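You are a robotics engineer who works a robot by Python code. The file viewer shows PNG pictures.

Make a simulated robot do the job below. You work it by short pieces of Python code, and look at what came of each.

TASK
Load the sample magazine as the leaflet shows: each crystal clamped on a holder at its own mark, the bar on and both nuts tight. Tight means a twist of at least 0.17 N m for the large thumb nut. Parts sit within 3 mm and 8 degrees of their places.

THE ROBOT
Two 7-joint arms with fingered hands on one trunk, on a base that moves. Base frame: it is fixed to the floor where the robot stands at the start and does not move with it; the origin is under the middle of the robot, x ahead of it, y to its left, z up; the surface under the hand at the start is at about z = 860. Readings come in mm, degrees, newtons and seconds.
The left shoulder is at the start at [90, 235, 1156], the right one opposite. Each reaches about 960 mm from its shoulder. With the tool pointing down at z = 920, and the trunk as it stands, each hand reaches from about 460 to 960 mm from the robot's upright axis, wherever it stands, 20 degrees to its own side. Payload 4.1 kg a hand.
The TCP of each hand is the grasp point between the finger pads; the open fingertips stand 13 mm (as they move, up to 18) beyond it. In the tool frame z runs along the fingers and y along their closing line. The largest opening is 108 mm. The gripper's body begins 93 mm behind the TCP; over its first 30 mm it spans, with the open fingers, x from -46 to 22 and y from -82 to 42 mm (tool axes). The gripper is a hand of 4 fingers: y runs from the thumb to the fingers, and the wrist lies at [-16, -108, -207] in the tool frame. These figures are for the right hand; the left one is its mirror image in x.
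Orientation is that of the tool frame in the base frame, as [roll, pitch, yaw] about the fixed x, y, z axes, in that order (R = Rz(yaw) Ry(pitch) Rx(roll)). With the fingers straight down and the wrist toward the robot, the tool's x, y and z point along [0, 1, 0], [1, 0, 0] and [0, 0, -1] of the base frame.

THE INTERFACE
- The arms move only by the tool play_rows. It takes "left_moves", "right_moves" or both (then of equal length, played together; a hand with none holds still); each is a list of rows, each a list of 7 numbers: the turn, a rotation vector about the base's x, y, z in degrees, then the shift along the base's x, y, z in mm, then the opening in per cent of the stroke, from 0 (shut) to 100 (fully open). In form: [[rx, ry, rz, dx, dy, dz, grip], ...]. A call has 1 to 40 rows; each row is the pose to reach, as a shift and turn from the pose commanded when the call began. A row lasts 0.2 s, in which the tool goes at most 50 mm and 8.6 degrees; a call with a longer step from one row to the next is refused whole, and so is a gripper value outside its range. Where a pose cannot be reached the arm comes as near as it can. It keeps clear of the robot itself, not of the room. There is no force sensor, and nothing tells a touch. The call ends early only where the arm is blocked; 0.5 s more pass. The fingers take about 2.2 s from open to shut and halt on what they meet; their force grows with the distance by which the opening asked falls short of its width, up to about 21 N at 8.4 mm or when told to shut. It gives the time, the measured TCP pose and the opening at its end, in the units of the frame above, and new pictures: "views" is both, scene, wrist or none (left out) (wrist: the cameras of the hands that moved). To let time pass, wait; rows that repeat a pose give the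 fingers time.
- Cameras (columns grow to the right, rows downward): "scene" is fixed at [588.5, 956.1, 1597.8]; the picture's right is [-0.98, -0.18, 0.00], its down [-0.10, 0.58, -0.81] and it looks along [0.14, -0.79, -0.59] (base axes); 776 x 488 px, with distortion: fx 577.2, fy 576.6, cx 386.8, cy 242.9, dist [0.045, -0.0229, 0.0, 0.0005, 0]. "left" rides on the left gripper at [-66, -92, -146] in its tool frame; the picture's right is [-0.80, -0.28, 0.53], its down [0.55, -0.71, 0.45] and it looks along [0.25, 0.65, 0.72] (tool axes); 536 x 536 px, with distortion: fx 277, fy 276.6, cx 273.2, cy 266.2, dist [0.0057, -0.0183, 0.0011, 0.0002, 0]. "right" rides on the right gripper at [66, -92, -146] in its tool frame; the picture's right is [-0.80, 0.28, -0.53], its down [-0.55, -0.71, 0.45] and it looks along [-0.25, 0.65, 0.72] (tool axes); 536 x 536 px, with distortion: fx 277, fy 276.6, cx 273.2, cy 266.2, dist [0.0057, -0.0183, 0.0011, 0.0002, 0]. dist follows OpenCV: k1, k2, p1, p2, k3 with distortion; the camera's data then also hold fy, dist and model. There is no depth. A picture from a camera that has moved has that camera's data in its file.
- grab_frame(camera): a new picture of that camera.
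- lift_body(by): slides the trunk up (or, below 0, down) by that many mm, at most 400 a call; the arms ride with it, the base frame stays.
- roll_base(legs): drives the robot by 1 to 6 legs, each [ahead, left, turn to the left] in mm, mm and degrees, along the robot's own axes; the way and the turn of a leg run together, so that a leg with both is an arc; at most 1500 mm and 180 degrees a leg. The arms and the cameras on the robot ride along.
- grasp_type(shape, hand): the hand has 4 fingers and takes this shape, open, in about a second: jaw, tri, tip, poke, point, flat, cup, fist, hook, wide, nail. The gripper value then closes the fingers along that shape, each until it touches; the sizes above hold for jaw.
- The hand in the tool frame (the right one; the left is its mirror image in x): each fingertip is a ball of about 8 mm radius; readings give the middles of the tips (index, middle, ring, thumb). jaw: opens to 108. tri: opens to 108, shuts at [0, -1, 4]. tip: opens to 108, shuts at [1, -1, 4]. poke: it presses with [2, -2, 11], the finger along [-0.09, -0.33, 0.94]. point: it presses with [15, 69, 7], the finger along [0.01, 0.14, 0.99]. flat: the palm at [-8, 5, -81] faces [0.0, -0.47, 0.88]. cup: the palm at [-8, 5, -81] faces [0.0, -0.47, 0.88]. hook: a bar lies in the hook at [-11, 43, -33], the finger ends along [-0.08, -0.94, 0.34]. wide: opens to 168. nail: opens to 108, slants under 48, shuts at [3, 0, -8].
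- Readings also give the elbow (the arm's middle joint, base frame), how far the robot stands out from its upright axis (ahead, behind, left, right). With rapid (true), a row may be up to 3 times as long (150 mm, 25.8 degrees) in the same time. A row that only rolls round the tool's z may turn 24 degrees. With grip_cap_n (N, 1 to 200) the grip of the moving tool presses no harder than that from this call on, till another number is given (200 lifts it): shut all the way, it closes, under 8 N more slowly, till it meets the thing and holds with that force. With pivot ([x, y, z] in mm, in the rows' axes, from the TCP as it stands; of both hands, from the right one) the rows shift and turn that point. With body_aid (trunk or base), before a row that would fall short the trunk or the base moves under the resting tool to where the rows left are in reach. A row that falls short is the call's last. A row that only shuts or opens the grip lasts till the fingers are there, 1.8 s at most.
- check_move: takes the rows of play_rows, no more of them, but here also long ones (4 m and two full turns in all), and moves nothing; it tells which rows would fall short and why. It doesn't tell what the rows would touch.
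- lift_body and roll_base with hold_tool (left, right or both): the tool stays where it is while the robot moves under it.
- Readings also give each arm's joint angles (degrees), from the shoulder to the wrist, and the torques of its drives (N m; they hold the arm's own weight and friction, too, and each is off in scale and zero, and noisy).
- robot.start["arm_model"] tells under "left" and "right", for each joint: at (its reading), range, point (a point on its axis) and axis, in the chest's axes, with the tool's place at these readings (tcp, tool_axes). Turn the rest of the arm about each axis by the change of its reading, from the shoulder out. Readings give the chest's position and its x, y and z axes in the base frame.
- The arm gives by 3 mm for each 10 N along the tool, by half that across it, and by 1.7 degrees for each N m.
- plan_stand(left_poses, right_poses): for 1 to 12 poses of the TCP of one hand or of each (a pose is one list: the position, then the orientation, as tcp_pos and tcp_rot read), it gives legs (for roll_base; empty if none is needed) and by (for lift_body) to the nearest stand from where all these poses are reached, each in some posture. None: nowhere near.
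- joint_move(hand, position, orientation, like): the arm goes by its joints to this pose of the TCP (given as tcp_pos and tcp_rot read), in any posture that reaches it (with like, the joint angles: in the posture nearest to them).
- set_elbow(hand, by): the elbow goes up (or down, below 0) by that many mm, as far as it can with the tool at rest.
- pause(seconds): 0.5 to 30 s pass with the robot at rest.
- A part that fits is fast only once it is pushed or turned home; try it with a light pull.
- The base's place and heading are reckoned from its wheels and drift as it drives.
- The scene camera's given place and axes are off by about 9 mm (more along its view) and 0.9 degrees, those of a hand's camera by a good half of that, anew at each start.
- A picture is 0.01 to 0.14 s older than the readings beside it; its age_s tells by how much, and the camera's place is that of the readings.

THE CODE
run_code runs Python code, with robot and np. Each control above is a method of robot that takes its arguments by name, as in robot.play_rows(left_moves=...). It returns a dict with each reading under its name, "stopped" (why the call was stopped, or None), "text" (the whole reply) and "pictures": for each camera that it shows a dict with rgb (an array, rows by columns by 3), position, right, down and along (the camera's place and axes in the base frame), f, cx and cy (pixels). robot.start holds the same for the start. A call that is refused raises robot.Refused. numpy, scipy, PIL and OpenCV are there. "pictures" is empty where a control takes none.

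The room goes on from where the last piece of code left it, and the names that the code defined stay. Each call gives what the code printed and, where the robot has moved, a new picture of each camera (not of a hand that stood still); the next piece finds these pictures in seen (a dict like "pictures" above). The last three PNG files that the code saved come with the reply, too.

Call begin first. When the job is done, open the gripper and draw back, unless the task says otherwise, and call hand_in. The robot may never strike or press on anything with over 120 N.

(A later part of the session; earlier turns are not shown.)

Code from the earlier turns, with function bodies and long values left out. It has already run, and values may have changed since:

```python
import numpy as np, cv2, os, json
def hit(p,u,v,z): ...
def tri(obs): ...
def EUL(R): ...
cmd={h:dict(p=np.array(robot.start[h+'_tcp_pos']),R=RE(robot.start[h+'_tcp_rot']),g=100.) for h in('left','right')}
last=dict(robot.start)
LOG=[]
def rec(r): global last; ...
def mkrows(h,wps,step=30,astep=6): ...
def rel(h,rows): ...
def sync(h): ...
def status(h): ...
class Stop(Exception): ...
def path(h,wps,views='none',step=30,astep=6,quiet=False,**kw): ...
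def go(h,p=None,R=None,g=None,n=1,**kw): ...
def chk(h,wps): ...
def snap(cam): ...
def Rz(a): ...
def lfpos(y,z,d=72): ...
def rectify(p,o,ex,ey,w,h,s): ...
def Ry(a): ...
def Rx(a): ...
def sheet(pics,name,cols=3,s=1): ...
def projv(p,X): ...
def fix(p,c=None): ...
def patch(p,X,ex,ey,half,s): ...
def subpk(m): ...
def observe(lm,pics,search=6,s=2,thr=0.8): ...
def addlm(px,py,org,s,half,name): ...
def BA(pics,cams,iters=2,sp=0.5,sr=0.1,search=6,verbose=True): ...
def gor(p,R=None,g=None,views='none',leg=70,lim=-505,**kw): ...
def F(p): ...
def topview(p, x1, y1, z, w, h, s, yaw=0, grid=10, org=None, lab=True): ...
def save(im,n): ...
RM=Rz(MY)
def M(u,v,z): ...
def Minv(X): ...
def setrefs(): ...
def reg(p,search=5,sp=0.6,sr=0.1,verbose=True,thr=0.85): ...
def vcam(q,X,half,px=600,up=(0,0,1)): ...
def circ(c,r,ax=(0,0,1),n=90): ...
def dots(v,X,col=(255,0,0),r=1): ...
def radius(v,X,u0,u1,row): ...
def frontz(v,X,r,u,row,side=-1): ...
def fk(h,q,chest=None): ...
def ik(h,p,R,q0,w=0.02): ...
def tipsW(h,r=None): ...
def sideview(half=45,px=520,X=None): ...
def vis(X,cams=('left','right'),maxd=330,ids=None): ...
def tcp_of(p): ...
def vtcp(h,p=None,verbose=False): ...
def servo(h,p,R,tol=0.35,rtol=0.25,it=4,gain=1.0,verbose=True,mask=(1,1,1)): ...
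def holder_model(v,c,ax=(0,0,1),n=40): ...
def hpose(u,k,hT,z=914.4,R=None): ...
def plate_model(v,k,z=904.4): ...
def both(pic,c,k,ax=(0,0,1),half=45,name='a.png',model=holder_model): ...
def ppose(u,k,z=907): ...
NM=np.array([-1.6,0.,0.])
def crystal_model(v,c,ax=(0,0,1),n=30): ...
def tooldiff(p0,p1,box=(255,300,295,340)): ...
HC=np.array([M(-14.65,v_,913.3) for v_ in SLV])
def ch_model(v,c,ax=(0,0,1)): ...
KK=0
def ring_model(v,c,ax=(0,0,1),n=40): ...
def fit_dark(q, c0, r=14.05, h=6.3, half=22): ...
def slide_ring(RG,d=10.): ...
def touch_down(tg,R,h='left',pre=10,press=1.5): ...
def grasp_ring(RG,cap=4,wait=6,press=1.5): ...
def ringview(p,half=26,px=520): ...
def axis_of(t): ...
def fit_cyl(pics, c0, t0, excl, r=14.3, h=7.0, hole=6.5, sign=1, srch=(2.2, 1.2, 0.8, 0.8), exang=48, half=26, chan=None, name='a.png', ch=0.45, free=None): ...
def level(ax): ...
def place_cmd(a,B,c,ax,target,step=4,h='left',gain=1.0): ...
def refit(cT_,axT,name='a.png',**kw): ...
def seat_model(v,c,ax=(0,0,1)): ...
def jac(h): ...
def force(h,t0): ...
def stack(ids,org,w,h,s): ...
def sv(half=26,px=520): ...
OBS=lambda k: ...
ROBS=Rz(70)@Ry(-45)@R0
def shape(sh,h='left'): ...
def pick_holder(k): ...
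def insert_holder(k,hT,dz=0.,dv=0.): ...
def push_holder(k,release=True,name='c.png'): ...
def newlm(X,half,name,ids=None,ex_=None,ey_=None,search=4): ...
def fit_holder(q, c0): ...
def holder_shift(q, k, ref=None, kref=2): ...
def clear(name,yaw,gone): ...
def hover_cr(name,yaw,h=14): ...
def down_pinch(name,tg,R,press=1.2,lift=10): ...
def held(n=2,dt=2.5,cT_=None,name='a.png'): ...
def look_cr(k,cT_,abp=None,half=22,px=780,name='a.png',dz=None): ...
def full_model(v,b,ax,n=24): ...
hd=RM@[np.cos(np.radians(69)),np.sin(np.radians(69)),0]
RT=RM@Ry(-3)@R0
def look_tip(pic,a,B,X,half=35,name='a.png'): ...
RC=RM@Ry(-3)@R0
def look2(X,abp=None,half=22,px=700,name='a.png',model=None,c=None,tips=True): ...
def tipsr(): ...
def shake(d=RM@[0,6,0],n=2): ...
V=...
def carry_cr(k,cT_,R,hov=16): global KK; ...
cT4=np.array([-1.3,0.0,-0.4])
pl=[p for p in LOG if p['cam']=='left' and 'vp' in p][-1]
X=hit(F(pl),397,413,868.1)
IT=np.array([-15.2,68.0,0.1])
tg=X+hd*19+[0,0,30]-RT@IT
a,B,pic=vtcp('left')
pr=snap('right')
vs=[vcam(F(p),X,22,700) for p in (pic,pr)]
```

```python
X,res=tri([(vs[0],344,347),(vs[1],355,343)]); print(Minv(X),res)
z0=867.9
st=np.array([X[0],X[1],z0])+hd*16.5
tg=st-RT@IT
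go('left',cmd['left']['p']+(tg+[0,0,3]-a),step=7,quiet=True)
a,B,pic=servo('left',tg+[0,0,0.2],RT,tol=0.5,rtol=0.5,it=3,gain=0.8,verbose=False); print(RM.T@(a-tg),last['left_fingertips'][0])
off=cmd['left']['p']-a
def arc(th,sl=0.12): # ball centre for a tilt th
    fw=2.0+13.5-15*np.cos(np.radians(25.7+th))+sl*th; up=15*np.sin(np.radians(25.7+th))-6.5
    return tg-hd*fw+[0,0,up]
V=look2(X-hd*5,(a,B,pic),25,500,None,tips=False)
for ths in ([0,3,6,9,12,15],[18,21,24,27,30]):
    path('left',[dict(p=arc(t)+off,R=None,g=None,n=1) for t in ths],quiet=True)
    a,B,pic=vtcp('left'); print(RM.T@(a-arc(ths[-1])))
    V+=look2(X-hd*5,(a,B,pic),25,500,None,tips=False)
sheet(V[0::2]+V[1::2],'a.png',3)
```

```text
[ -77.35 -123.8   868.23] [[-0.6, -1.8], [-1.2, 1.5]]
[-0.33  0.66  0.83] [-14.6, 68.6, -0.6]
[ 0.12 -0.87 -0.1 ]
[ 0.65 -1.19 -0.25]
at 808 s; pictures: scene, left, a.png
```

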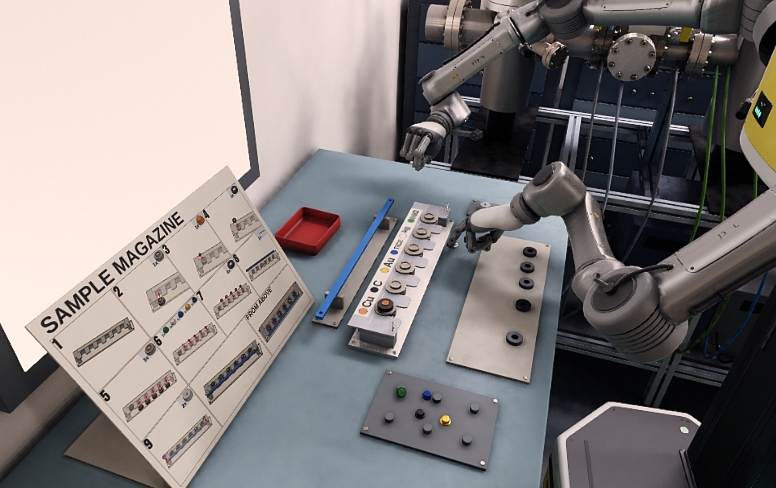

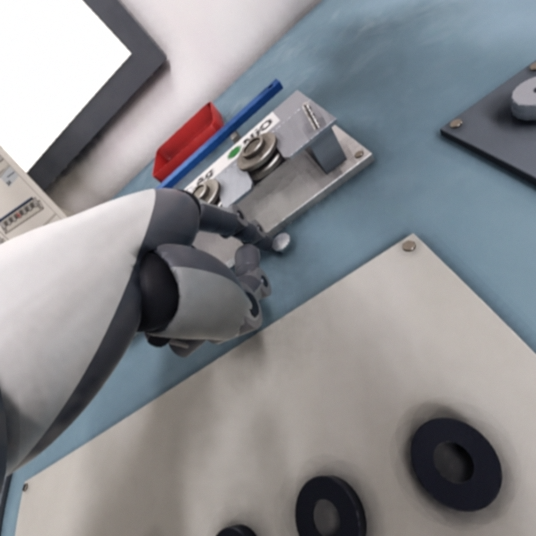

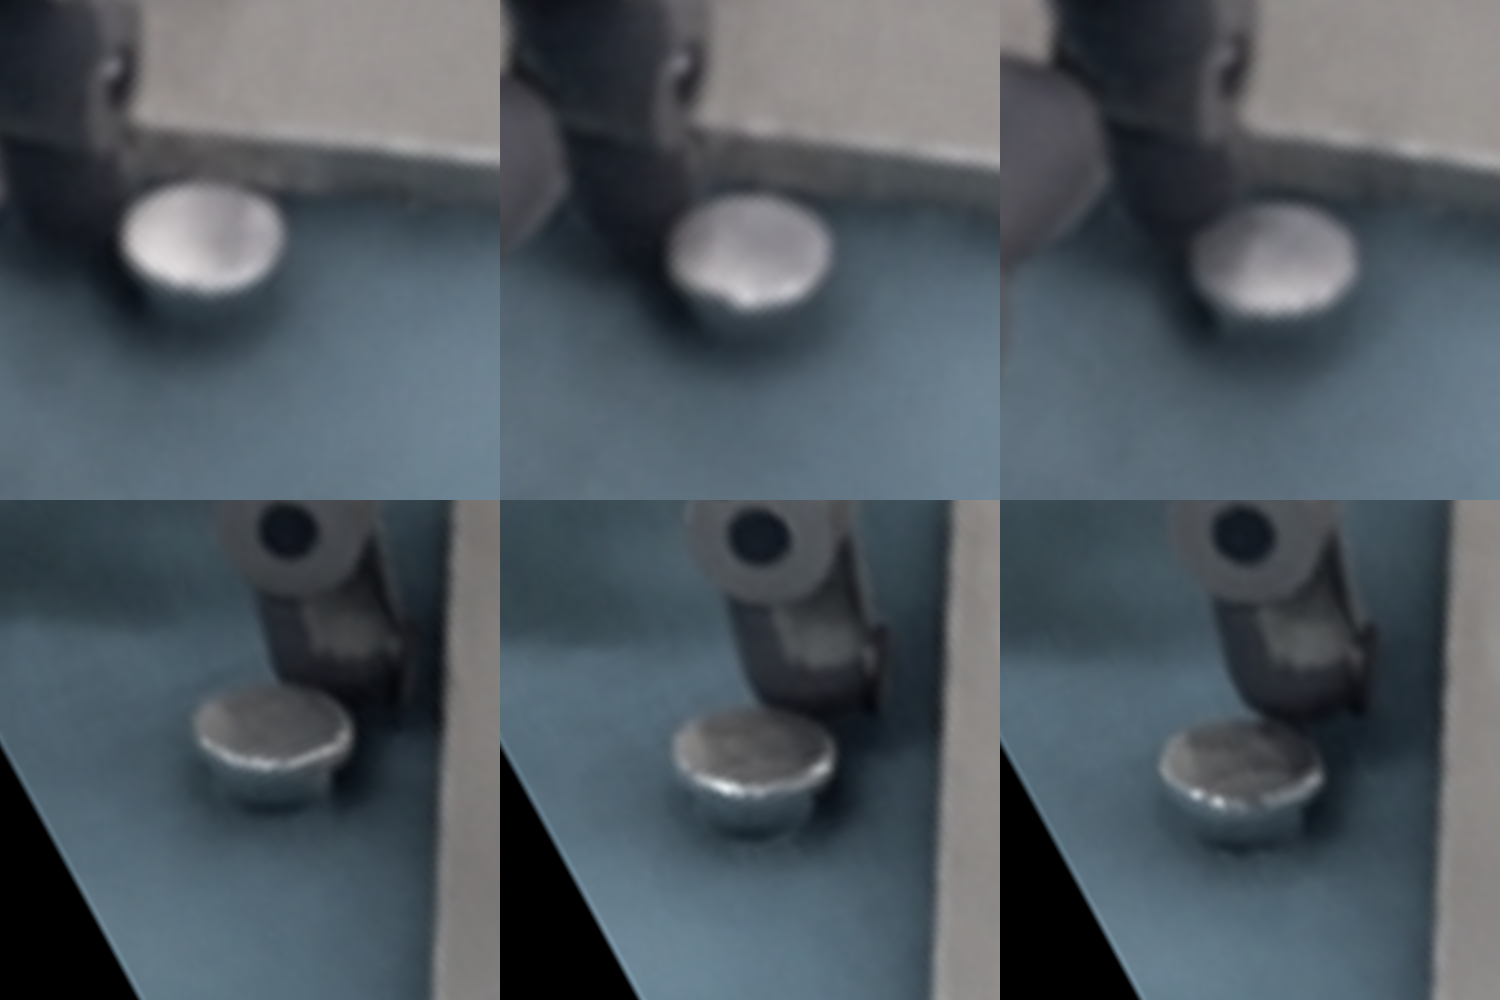

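```python
go('left',cmd['left']['p']+hd*4+[0,0,3],step=3,quiet=True)
go('left',cmd['left']['p']+[0,0,8],step=5,quiet=True)
a,B,pic=vtcp('left'); pr=snap('right'); reg(pr,verbose=False)
X0=X-hd*9
def up_model(v,c):
    dots(v,circ(c,8,n=24),(0,255,0)); dots(v,circ(c-[0,0,7.3],6,n=24)); return v
vs=[up_model(vcam(F(p),X0,22,700),X0) for p in (pic,pr)]
sheet(vs,'a.png',2)
```

```text
at 809 s; pictures: scene, left, a.png
```

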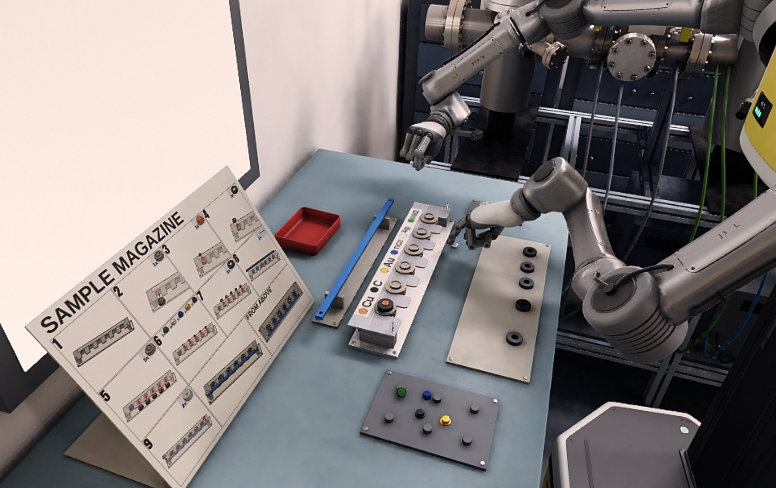

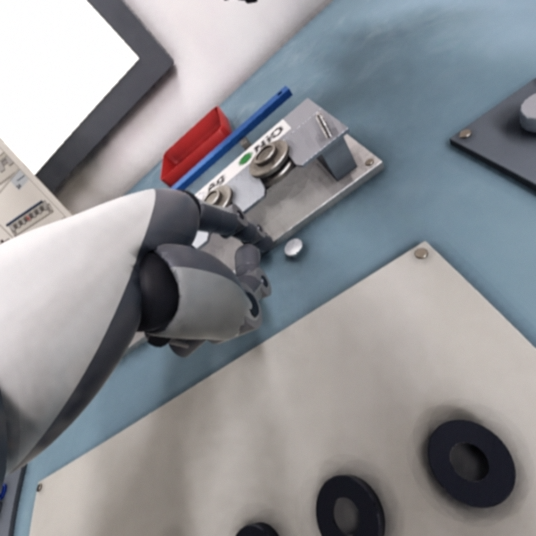

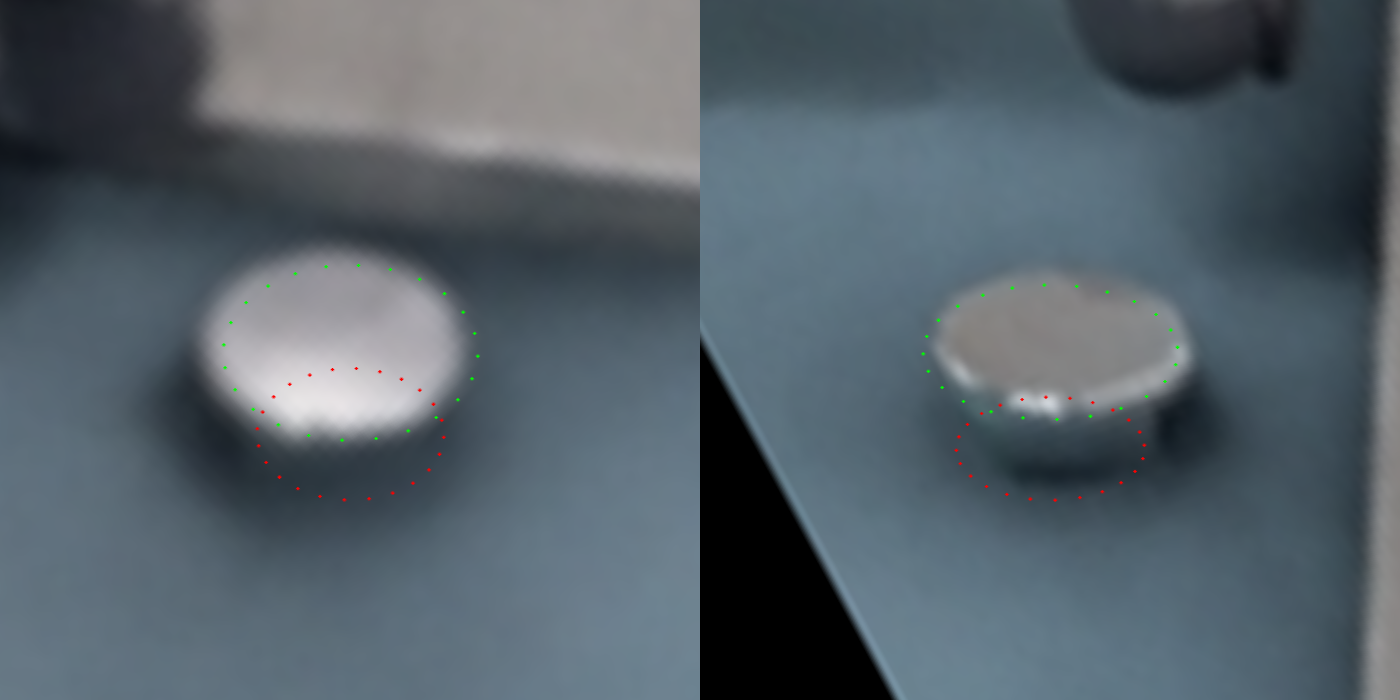

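```python
X,res=tri([(vs[0],333,343),(vs[1],363,341)]); print(Minv(X),res)
def drag(X,wps,step=3,z=868.1,press=1.4):
    tg=np.array([X[0],X[1],z+6.7])-RT@IT
    a,B,pic=vtcp('left')
    go('left',cmd['left']['p']+(tg+[0,0,6]-a),step=6,quiet=True)
    a,B,pic=servo('left',tg+[0,0,4],RT,tol=0.6,rtol=0.5,it=3,gain=0.8,verbose=False); t0=np.array(last['left_joint torques'])
    go('left',cmd['left']['p']+[0,0,tg[2]-a[2]-press],step=1.3,quiet=True); a,B,pic=vtcp('left'); V=[]
    for w in wps:
        w=np.array([w[0],w[1],z+6.7])-RT@IT
        go('left',cmd['left']['p']+(w-a)*[1,1,0]+[0,0,np.clip((w[2]-1.0-a[2])*0.5,-.6,0)],step=step,quiet=True); a,B,pic=vtcp('left'); print(RM.T@(a-w),last['left_fingertips'][0])
        V.append(vcam(F(pic),a+B@IT-[0,0,8],25,400))
    go('left',cmd['left']['p']+[0,0,5],step=2,quiet=True)
    go('left',cmd['left']['p']+RM@[0,15,18],step=8,quiet=True)
    sheet(V,'b.png',len(V))
drag(X,[M(-95,-115,0),M(-107,-85,0),M(-107,-40,0),M(-107,0,0)],step=3.5)
gor(OBS(3)+RM@[-40,-25,0],ROBS,step=20)
a,B,pic=vtcp('left'); pr=snap('right'); reg(pr)
X0=M(-106,-2,868.2)
vs=[up_model(vcam(F(p),X0,22,700),X0) for p in (pic,pr)]
sheet(vs,'a.png',2)
```

```text
[ -79.91 -130.95  868.08] [[-0.4, -1.2], [-0.7, 1.0]]
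[ 0.24  0.14 -0.94] [-14.6, 68.6, -0.6]
[-0.67 -0.25 -0.98] [-14.6, 68.6, -0.6]
[-0.32  1.02 -1.38] [-15.9, 69.4, -1.2]
[-0.18 -1.3  -0.54] [-15.3, 67.4, -0.3]
right t 827.1 p [ 677.8 -132.9  973.7] err [ 1.05  1.09 -1.3 ] rerr [ 0.35  0.09 -0.1 ] open 0.1 q [74.2, 47.6, -114.3, 62.9, -132.2, -54.6, -138.9]
  elbow [420.8, -427.8, 1307.0] [715.0, 289.0, 508.0, 509.0]
reg 496 too few
at 827 s; pictures: scene, right, left, b.png, a.png
```

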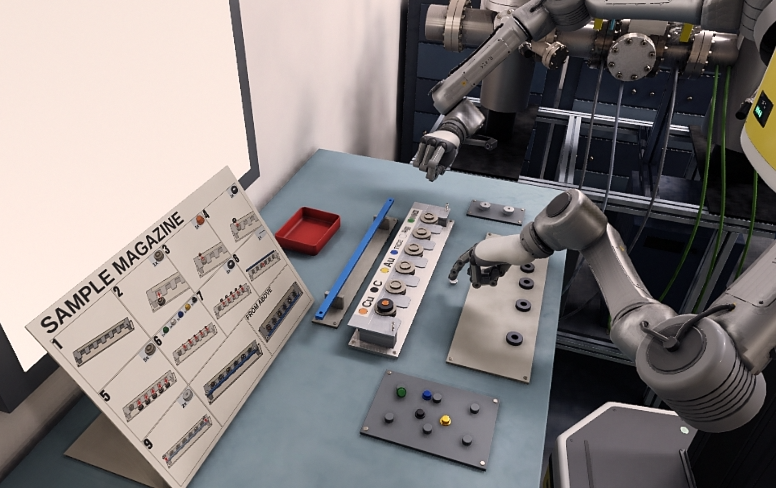

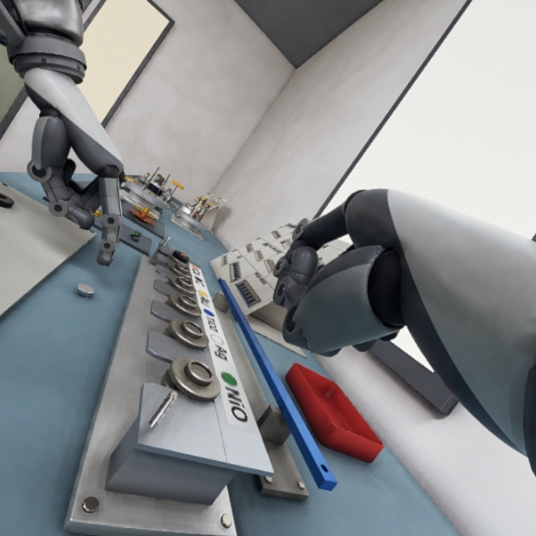

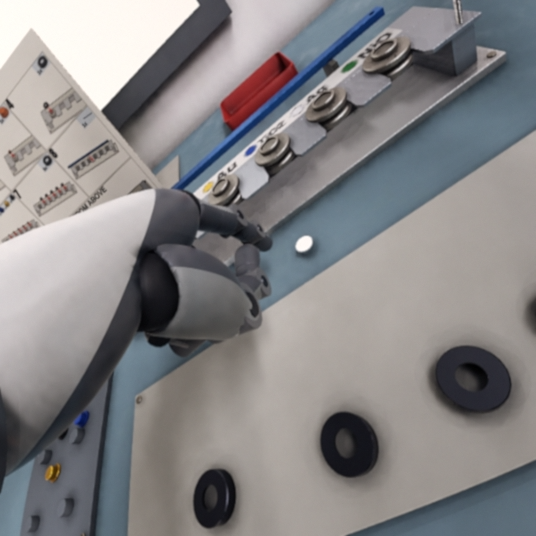

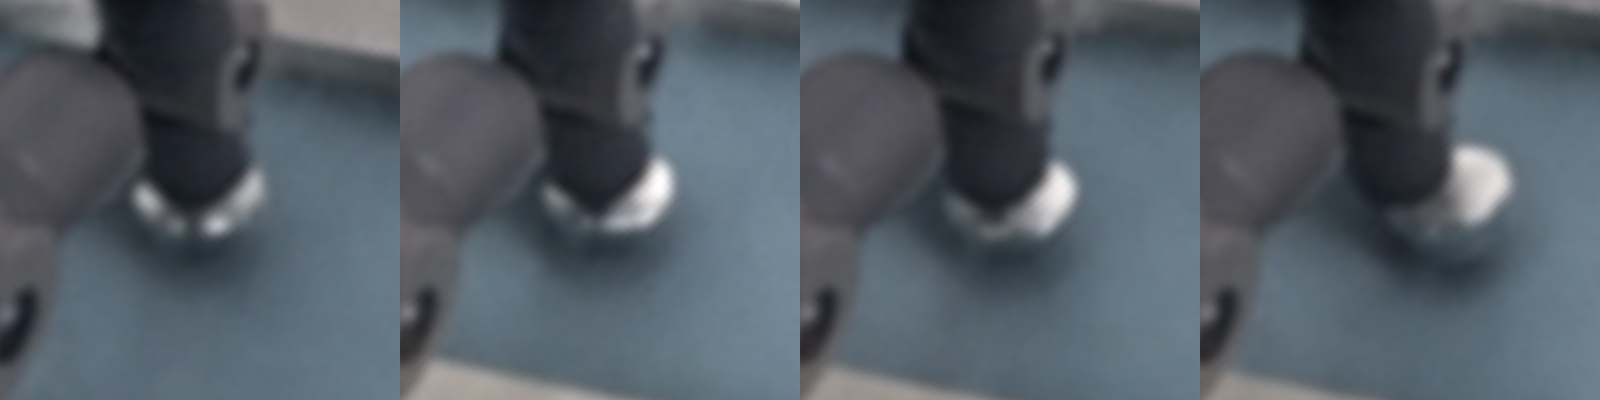

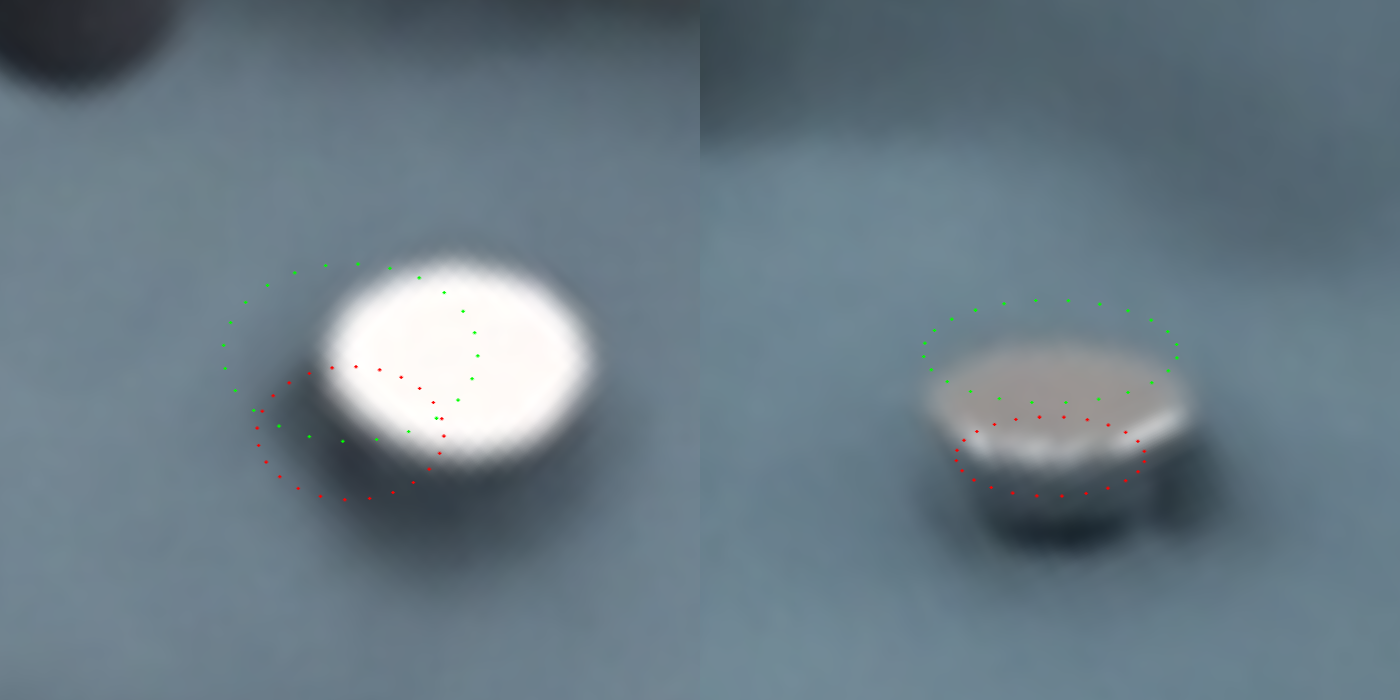

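```python
X=hit(vs[0],459,360,868.15); print(Minv(X))
go('left',cmd['left']['p']+[0,0,25],step=15,quiet=True)
shape('nail'); go('left',g=18,quiet=True)
tg=np.array([*X[:2],861.9])-RC@NM
go('left',tg+[0,0,50]+RM@[-3,0,0],RC,step=15,quiet=True)
go('left',tg+[0,0,14],step=10,quiet=True)
a,B,pic=servo('left',tg+[0,0,10],RC,tol=0.55,rtol=0.5,it=3,gain=0.8,verbose=False)
vs=look2(X,(a,B,pic),30,model=up_model,c=X)
```

```text
[-105.49   -8.87  868.15]
at 836 s; pictures: scene, left, a.png
```

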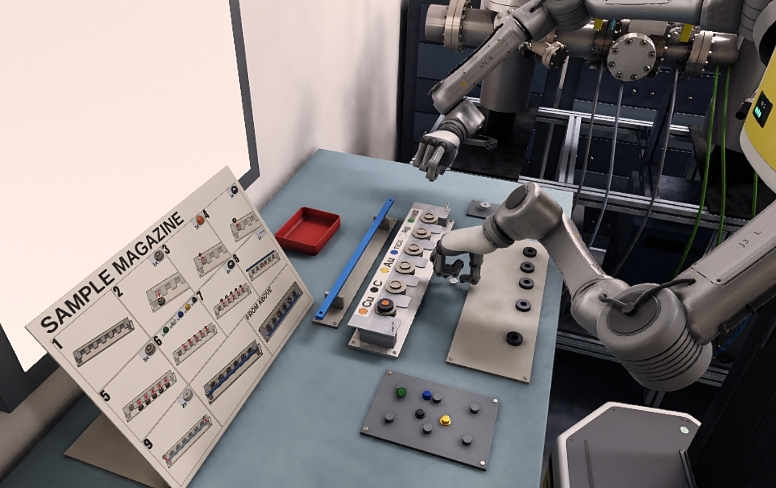

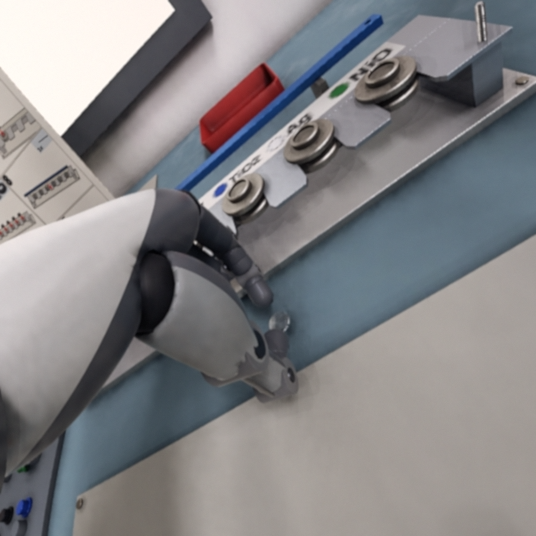

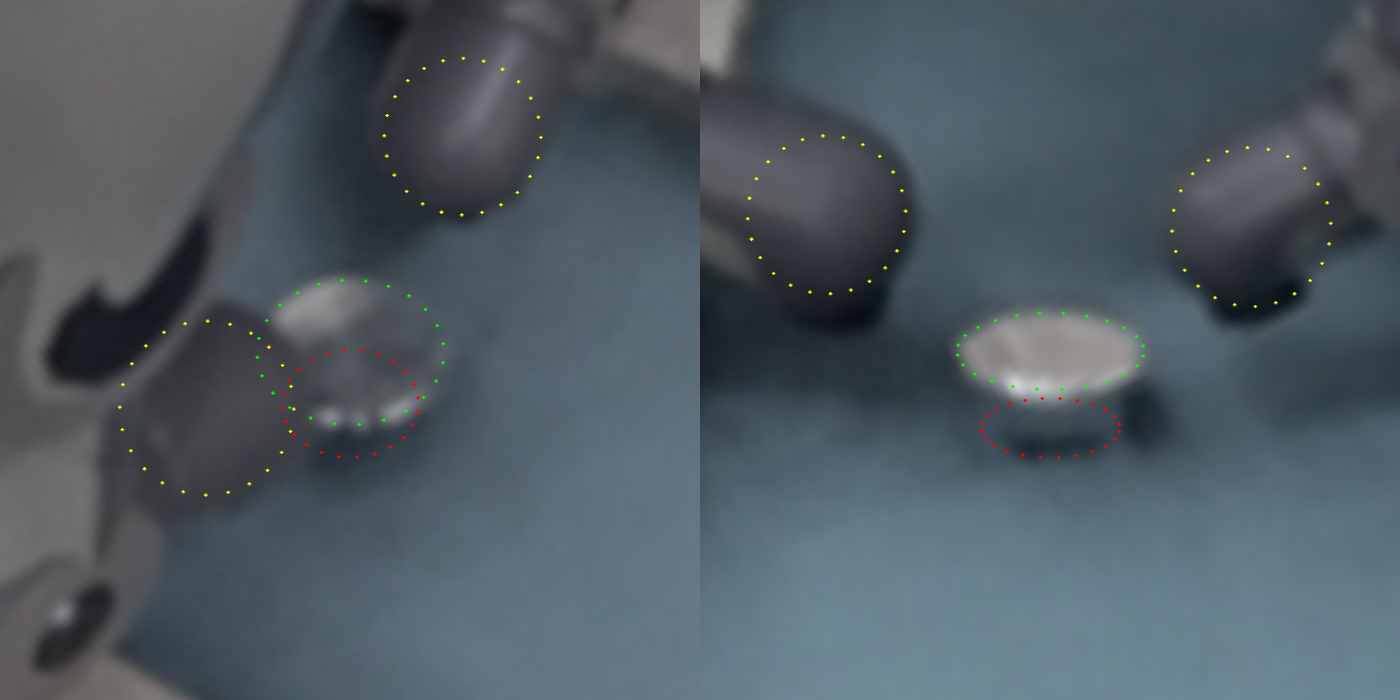

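```python
tg=tg+RM@[-1.0,0,0]
def touch(tg,press=1.6):
    a,B,pic=vtcp('left')
    go('left',cmd['left']['p']+(tg+[0,0,4]-a)*[.5,.5,1],step=4,quiet=True); a,B,pic=vtcp('left')
    go('left',cmd['left']['p']+(tg+[0,0,1.8]-a)*[.6,.6,1],n=2,quiet=True); a,B,pic=vtcp('left'); print('  near',a-tg); t0=np.array(last['left_joint torques'])
    go('left',cmd['left']['p']+[0,0,tg[2]-a[2]-press],step=1.2,quiet=True); a,B,pic=vtcp('left'); print('  down',a-tg,tipsr(),force('left',t0))
    return a,B,pic
a,B,pic=touch(tg,1.2)
go('left',g=0,grip_cap_n=3,quiet=True); rec(robot.pause(seconds=0.5)); print(tipsr())
p0=cmd['left']['p'].copy()
go('left',p0+[0,0,11.5],step=6,quiet=True); a,B,pic=vtcp('left'); print(a-tg,tipsr())
V=look2(X+a-tg,(a,B,pic),22,500,None,tips=False)
path('left',[dict(p=p0+RM@[-64,0,11.5],R=None,g=None,n=1),dict(p=p0+RM@[-64,0,7.3],R=None,g=None,n=1)],step=13,quiet=True); a,B,pic=vtcp('left'); print(RM.T@(a-tg),tipsr())
V+=look2(X+a-tg,(a,B,pic),22,500,None,tips=False)
go('left',g=20,quiet=True)
go('left',cmd['left']['p']+[0,0,20],step=7,quiet=True); a,B,pic=vtcp('left')
X1=X+RM@[-65,0,5.3]
V+=look2(X1,(a,B,pic),22,500,None,tips=False,model=up_model,c=X1)
sheet(V[0::2]+V[1::2],'a.png',3)
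```

```text
near [0.74 0.25 2.33]
  down [ 0.71 -0.02 -0.22] (20.2, [-2.2, 17.9, -7.0], [-0.6, -18.0, -9.1]) [ 0.6  -0.22  2.79]
(11.5, [-2.8, 14.5, -7.1], [-1.0, -13.5, -8.9])
[ 0.43 -0.18  9.4 ] (9.0, [-3.1, 12.2, -7.6], [-2.3, -12.3, -8.5])
[-63.91   0.47   7.81] (9.4, [-3.1, 12.2, -7.6], [-1.5, -12.0, -9.1])
at 844 s; pictures: scene, left, a.png
```

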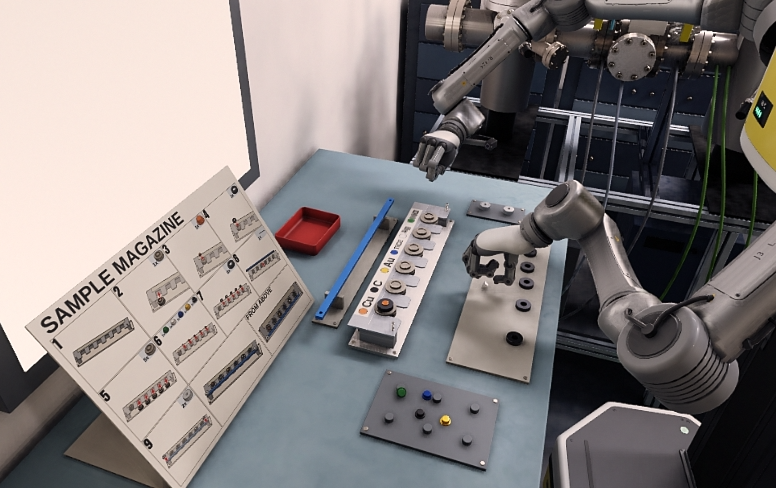

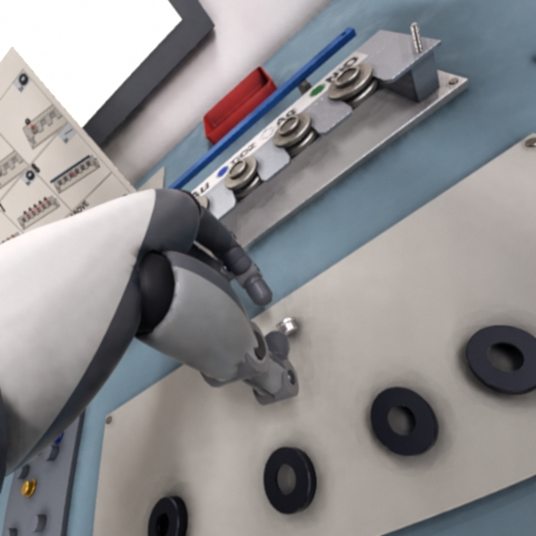

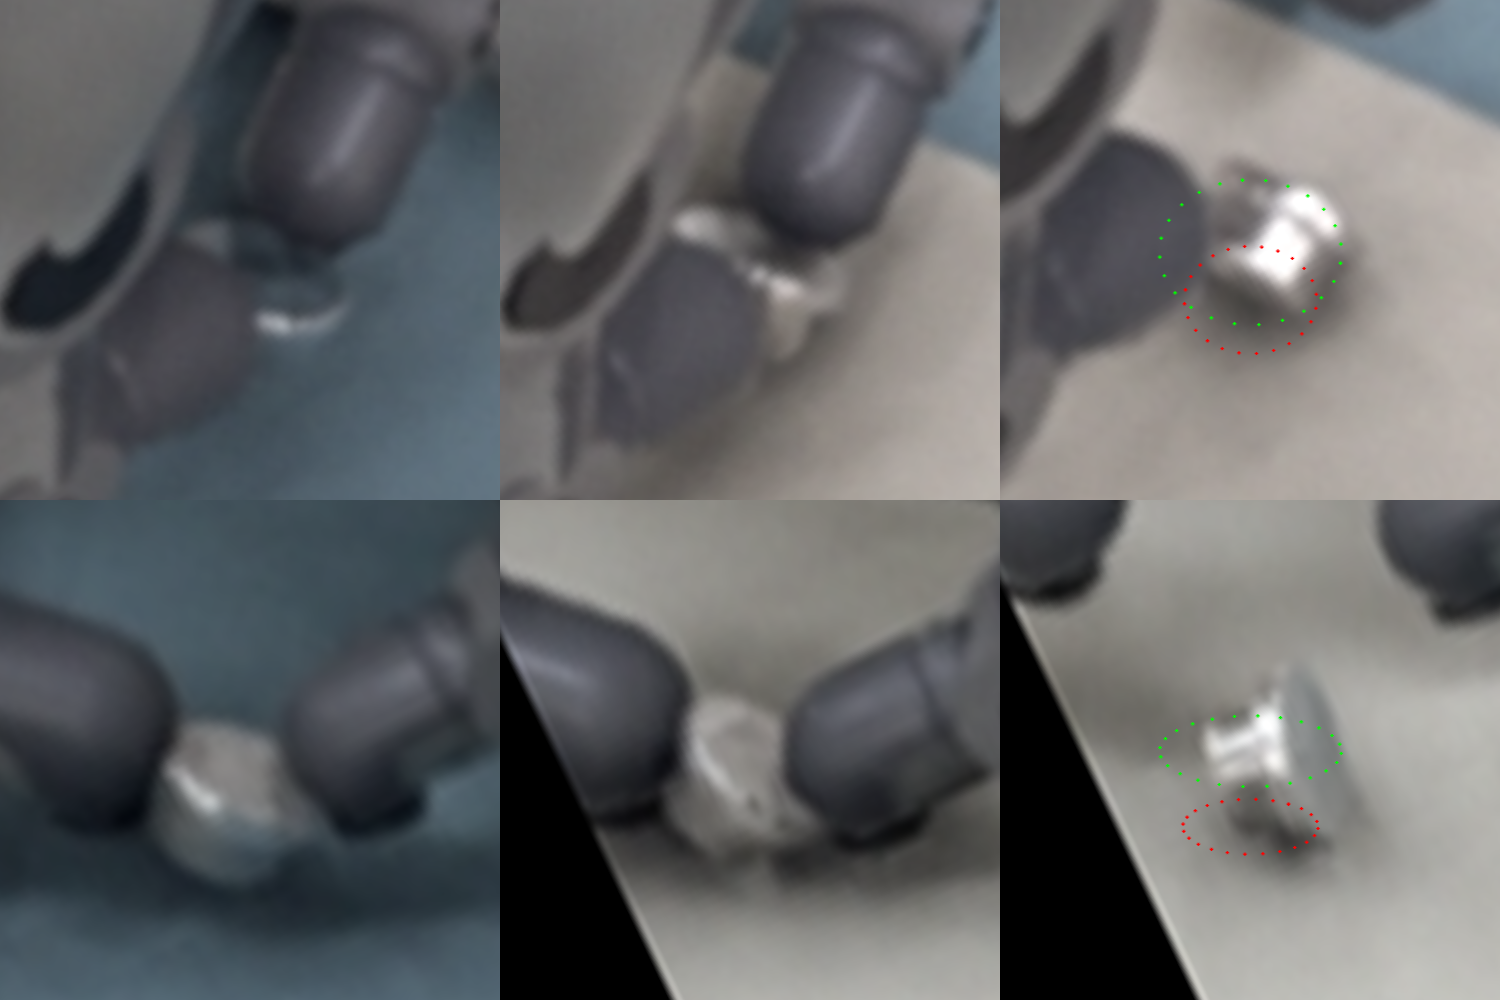

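```python
pA=pic; pB=[p for p in LOG if p['cam']=='right'][-1]
go('left',cmd['left']['p']+[0,0,25],step=12,quiet=True)
shape('point')
RT2=Rz(-80)@RT
X1=M(-168,-9,874)
go('left',X1+RM@[-18,0,35]-RT2@IT,RT2,step=15,astep=5,quiet=True)
a,B,pic=vtcp('left'); pr=snap('right'); reg(pr)
PS=[pA,pB,pic,pr]
vs=[vcam(F(p),X1,20,400) for p in PS]; sheet(vs,'a.png',4)
```

```text
reg 512 too few
at 851 s; pictures: scene, left, a.png
```

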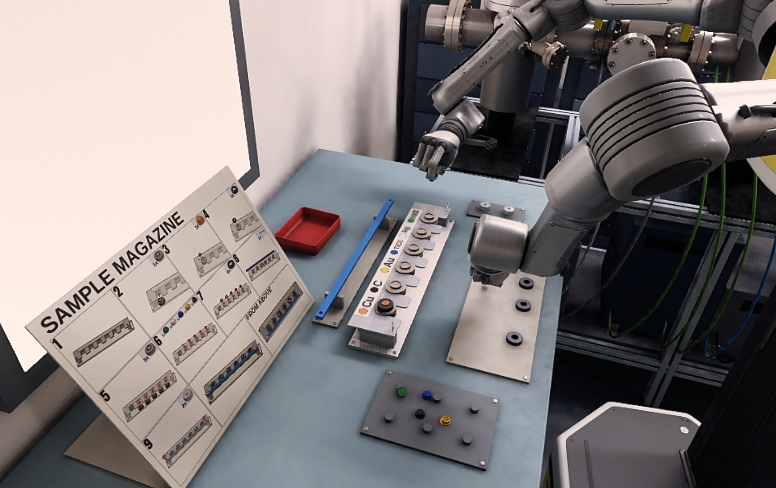

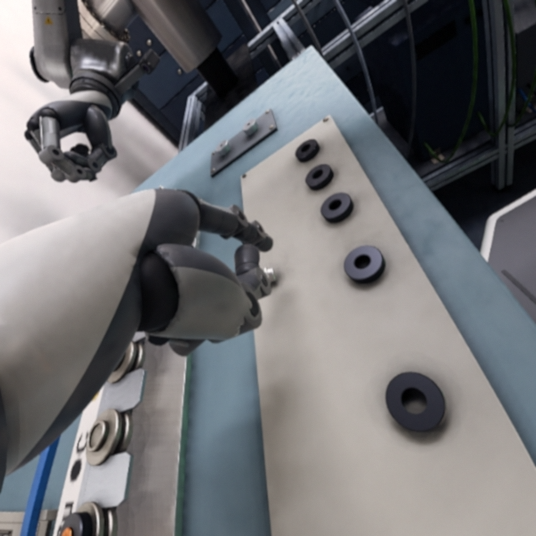

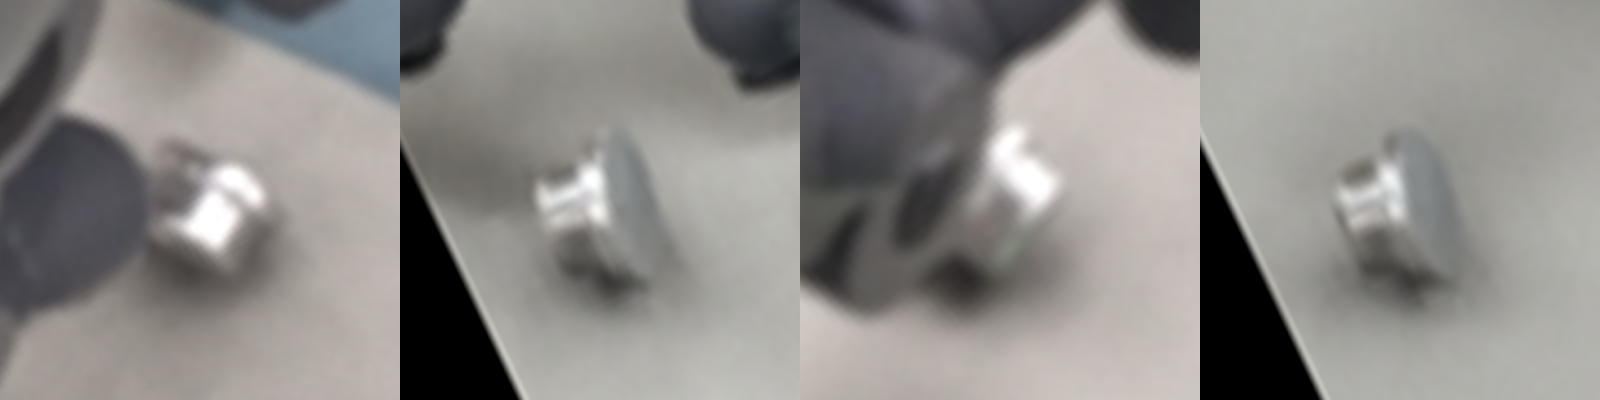

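```python
reg(pic,verbose=True)
out=[]
def lying(phi): return RM@[np.cos(np.radians(phi))*np.cos(np.radians(19)),np.sin(np.radians(phi))*np.cos(np.radians(19)),-np.sin(np.radians(19))]
b=M(-164.6,-9,873.9)
for phi in (175,190):
    for p in PS:
        v=vcam(F(p),X1,18,400); full_model(v,b,lying(phi)); out.append(v)
sheet(out,'a.png',4)
```

```text
reg 511 2 rms 0.07 [-0.26  0.08  0.05 -0.01 -0.03  0.01]
at 851 s; pictures: a.png
```

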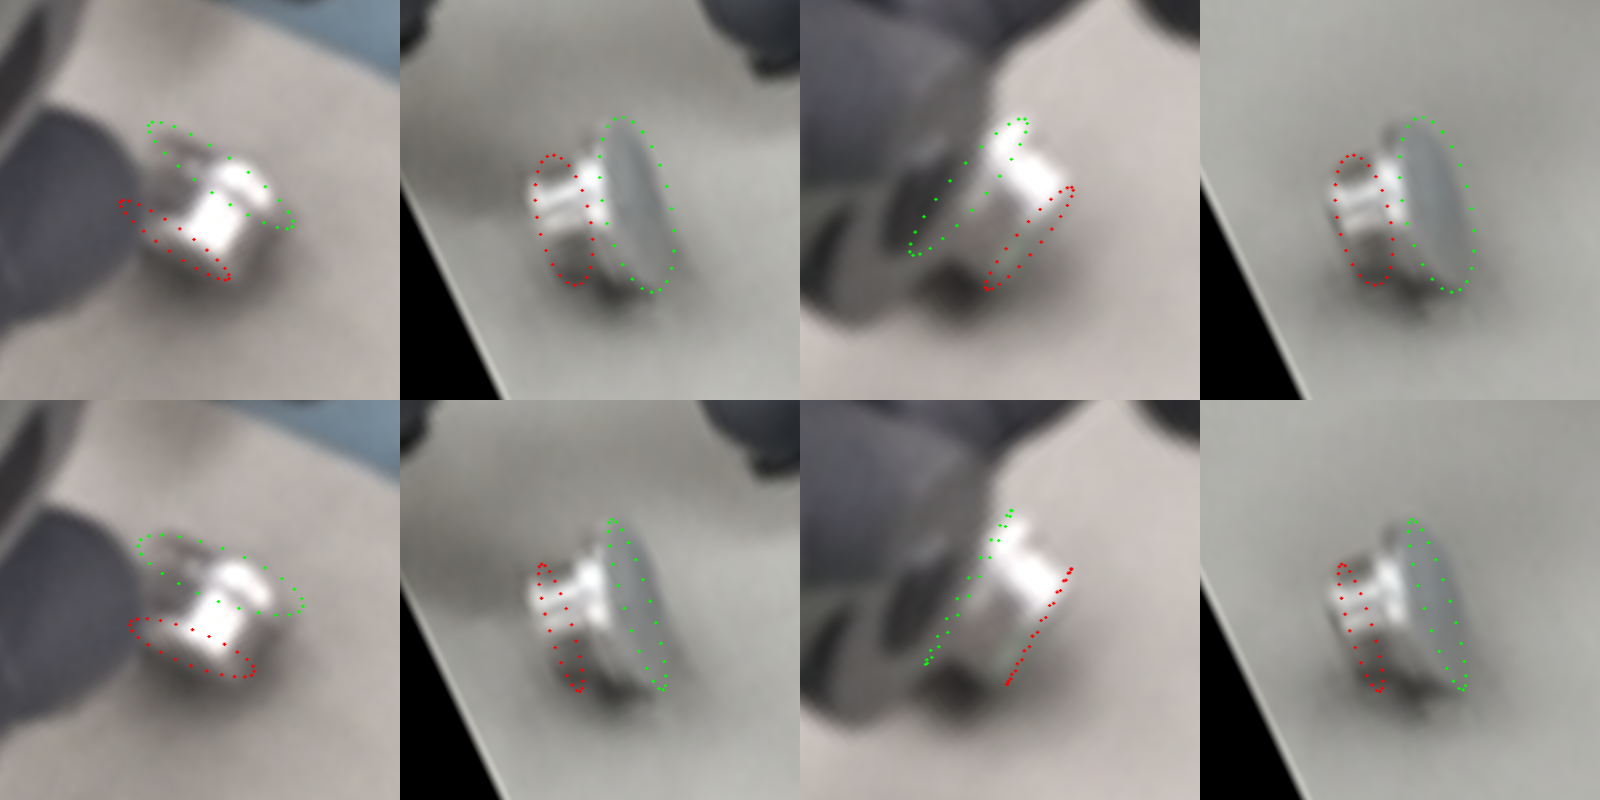

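```python
b=M(-164.8,-8.8,873.7); hd2=RM@[np.cos(np.radians(178)),np.sin(np.radians(178)),0]; IT=np.array([-15.2,67.7,0.1])
tg=b+hd2*14+[0,0,11.8]-RT2@IT
go('left',cmd['left']['p']+(tg+[0,0,3]-a),step=7,quiet=True)
a,B,pic=servo('left',tg,RT2,tol=0.5,rtol=0.5,it=3,gain=0.8,verbose=False); print(RM.T@(a-tg))
V=look2(b,(a,B,pic),25,400,None,tips=False)
s=0
for d in (9,6,6):
    s+=d
    go('left',cmd['left']['p']-hd2*d+(tg-hd2*(s-d)-a)*0.5,step=1.5,quiet=True)
    a,B,pic=vtcp('left'); print(RM.T@(a-tg)); V+=look2(b,(a,B,pic),25,400,None,tips=False)
sheet(V[0::2]+V[1::2],'a.png',4)
```

```text
code10:25: RuntimeWarning: overflow encountered in cast
  uv=projv(p,X+gx[...,None]*ex+gy[...,None]*ey).astype(np.float32)
[ 1.16 -1.32  0.24]
[ 8.88  0.84 -0.89]
[14.29 -1.1  -0.4 ]
[21.32 -0.24  0.05]
at 860 s; pictures: scene, left, a.png
```

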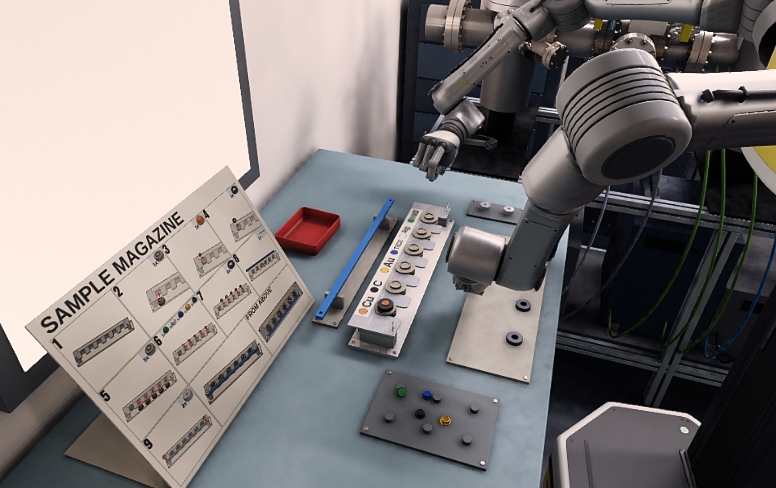

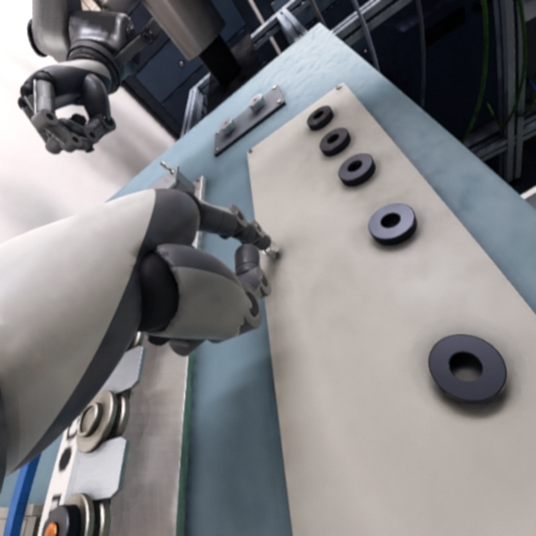

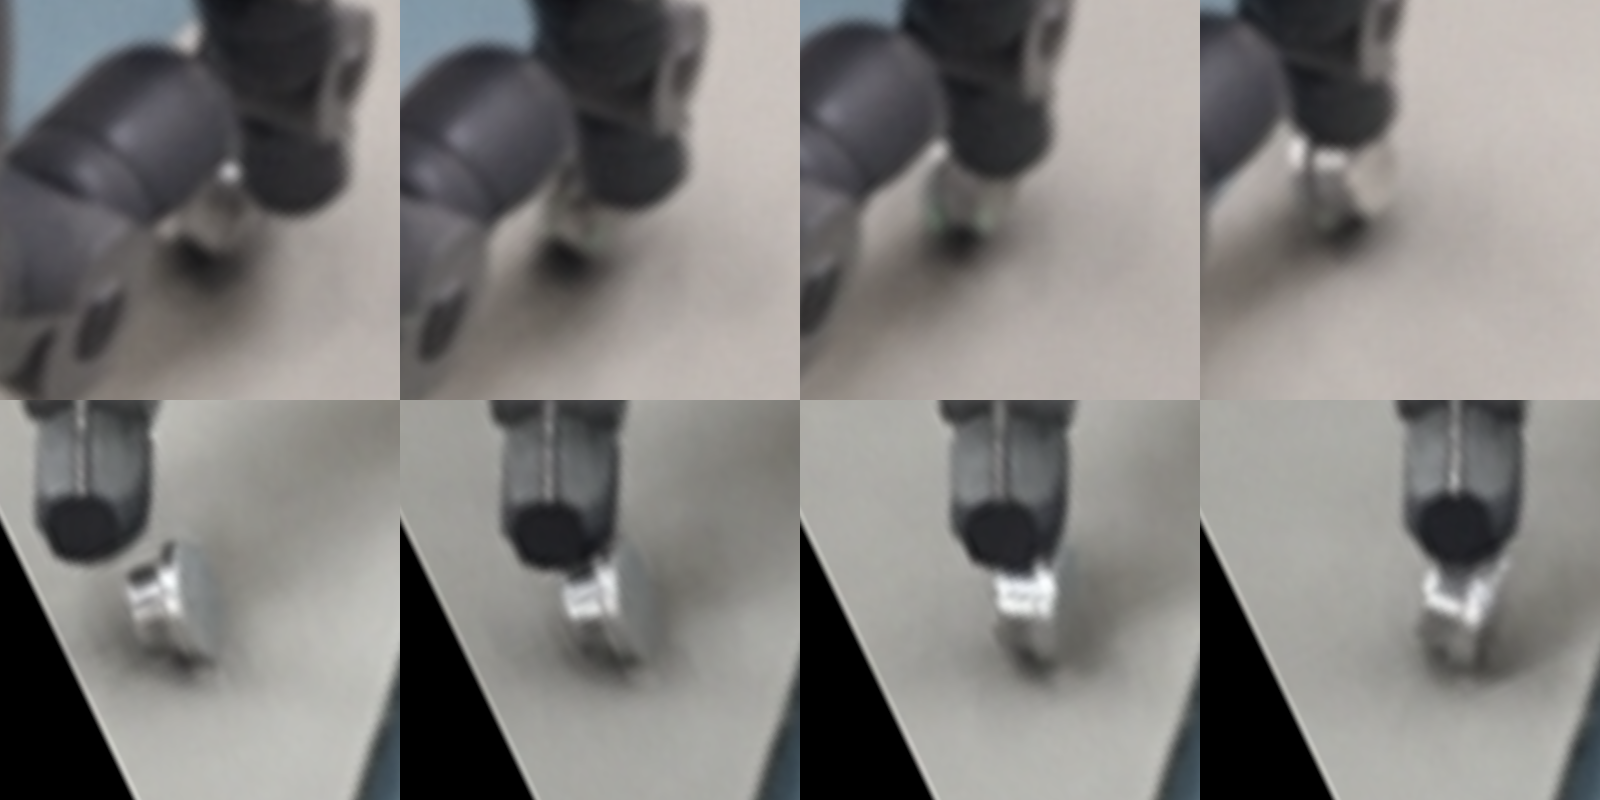

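```python
V=[]
for d in (3,3,3):
    go('left',cmd['left']['p']-hd2*d+[0,0,-0.4],step=1.0,quiet=True)
    a,B,pic=vtcp('left'); print(RM.T@(a-tg)); V+=look2(b-hd2*8,(a,B,pic),25,400,None,tips=False)
sheet(V[0::2]+V[1::2],'a.png',3)
```

```text
[25.03 -0.49  0.13]
[28.38 -0.52  0.22]
[30.89 -0.93 -0.65]
at 864 s; pictures: scene, left, a.png
```

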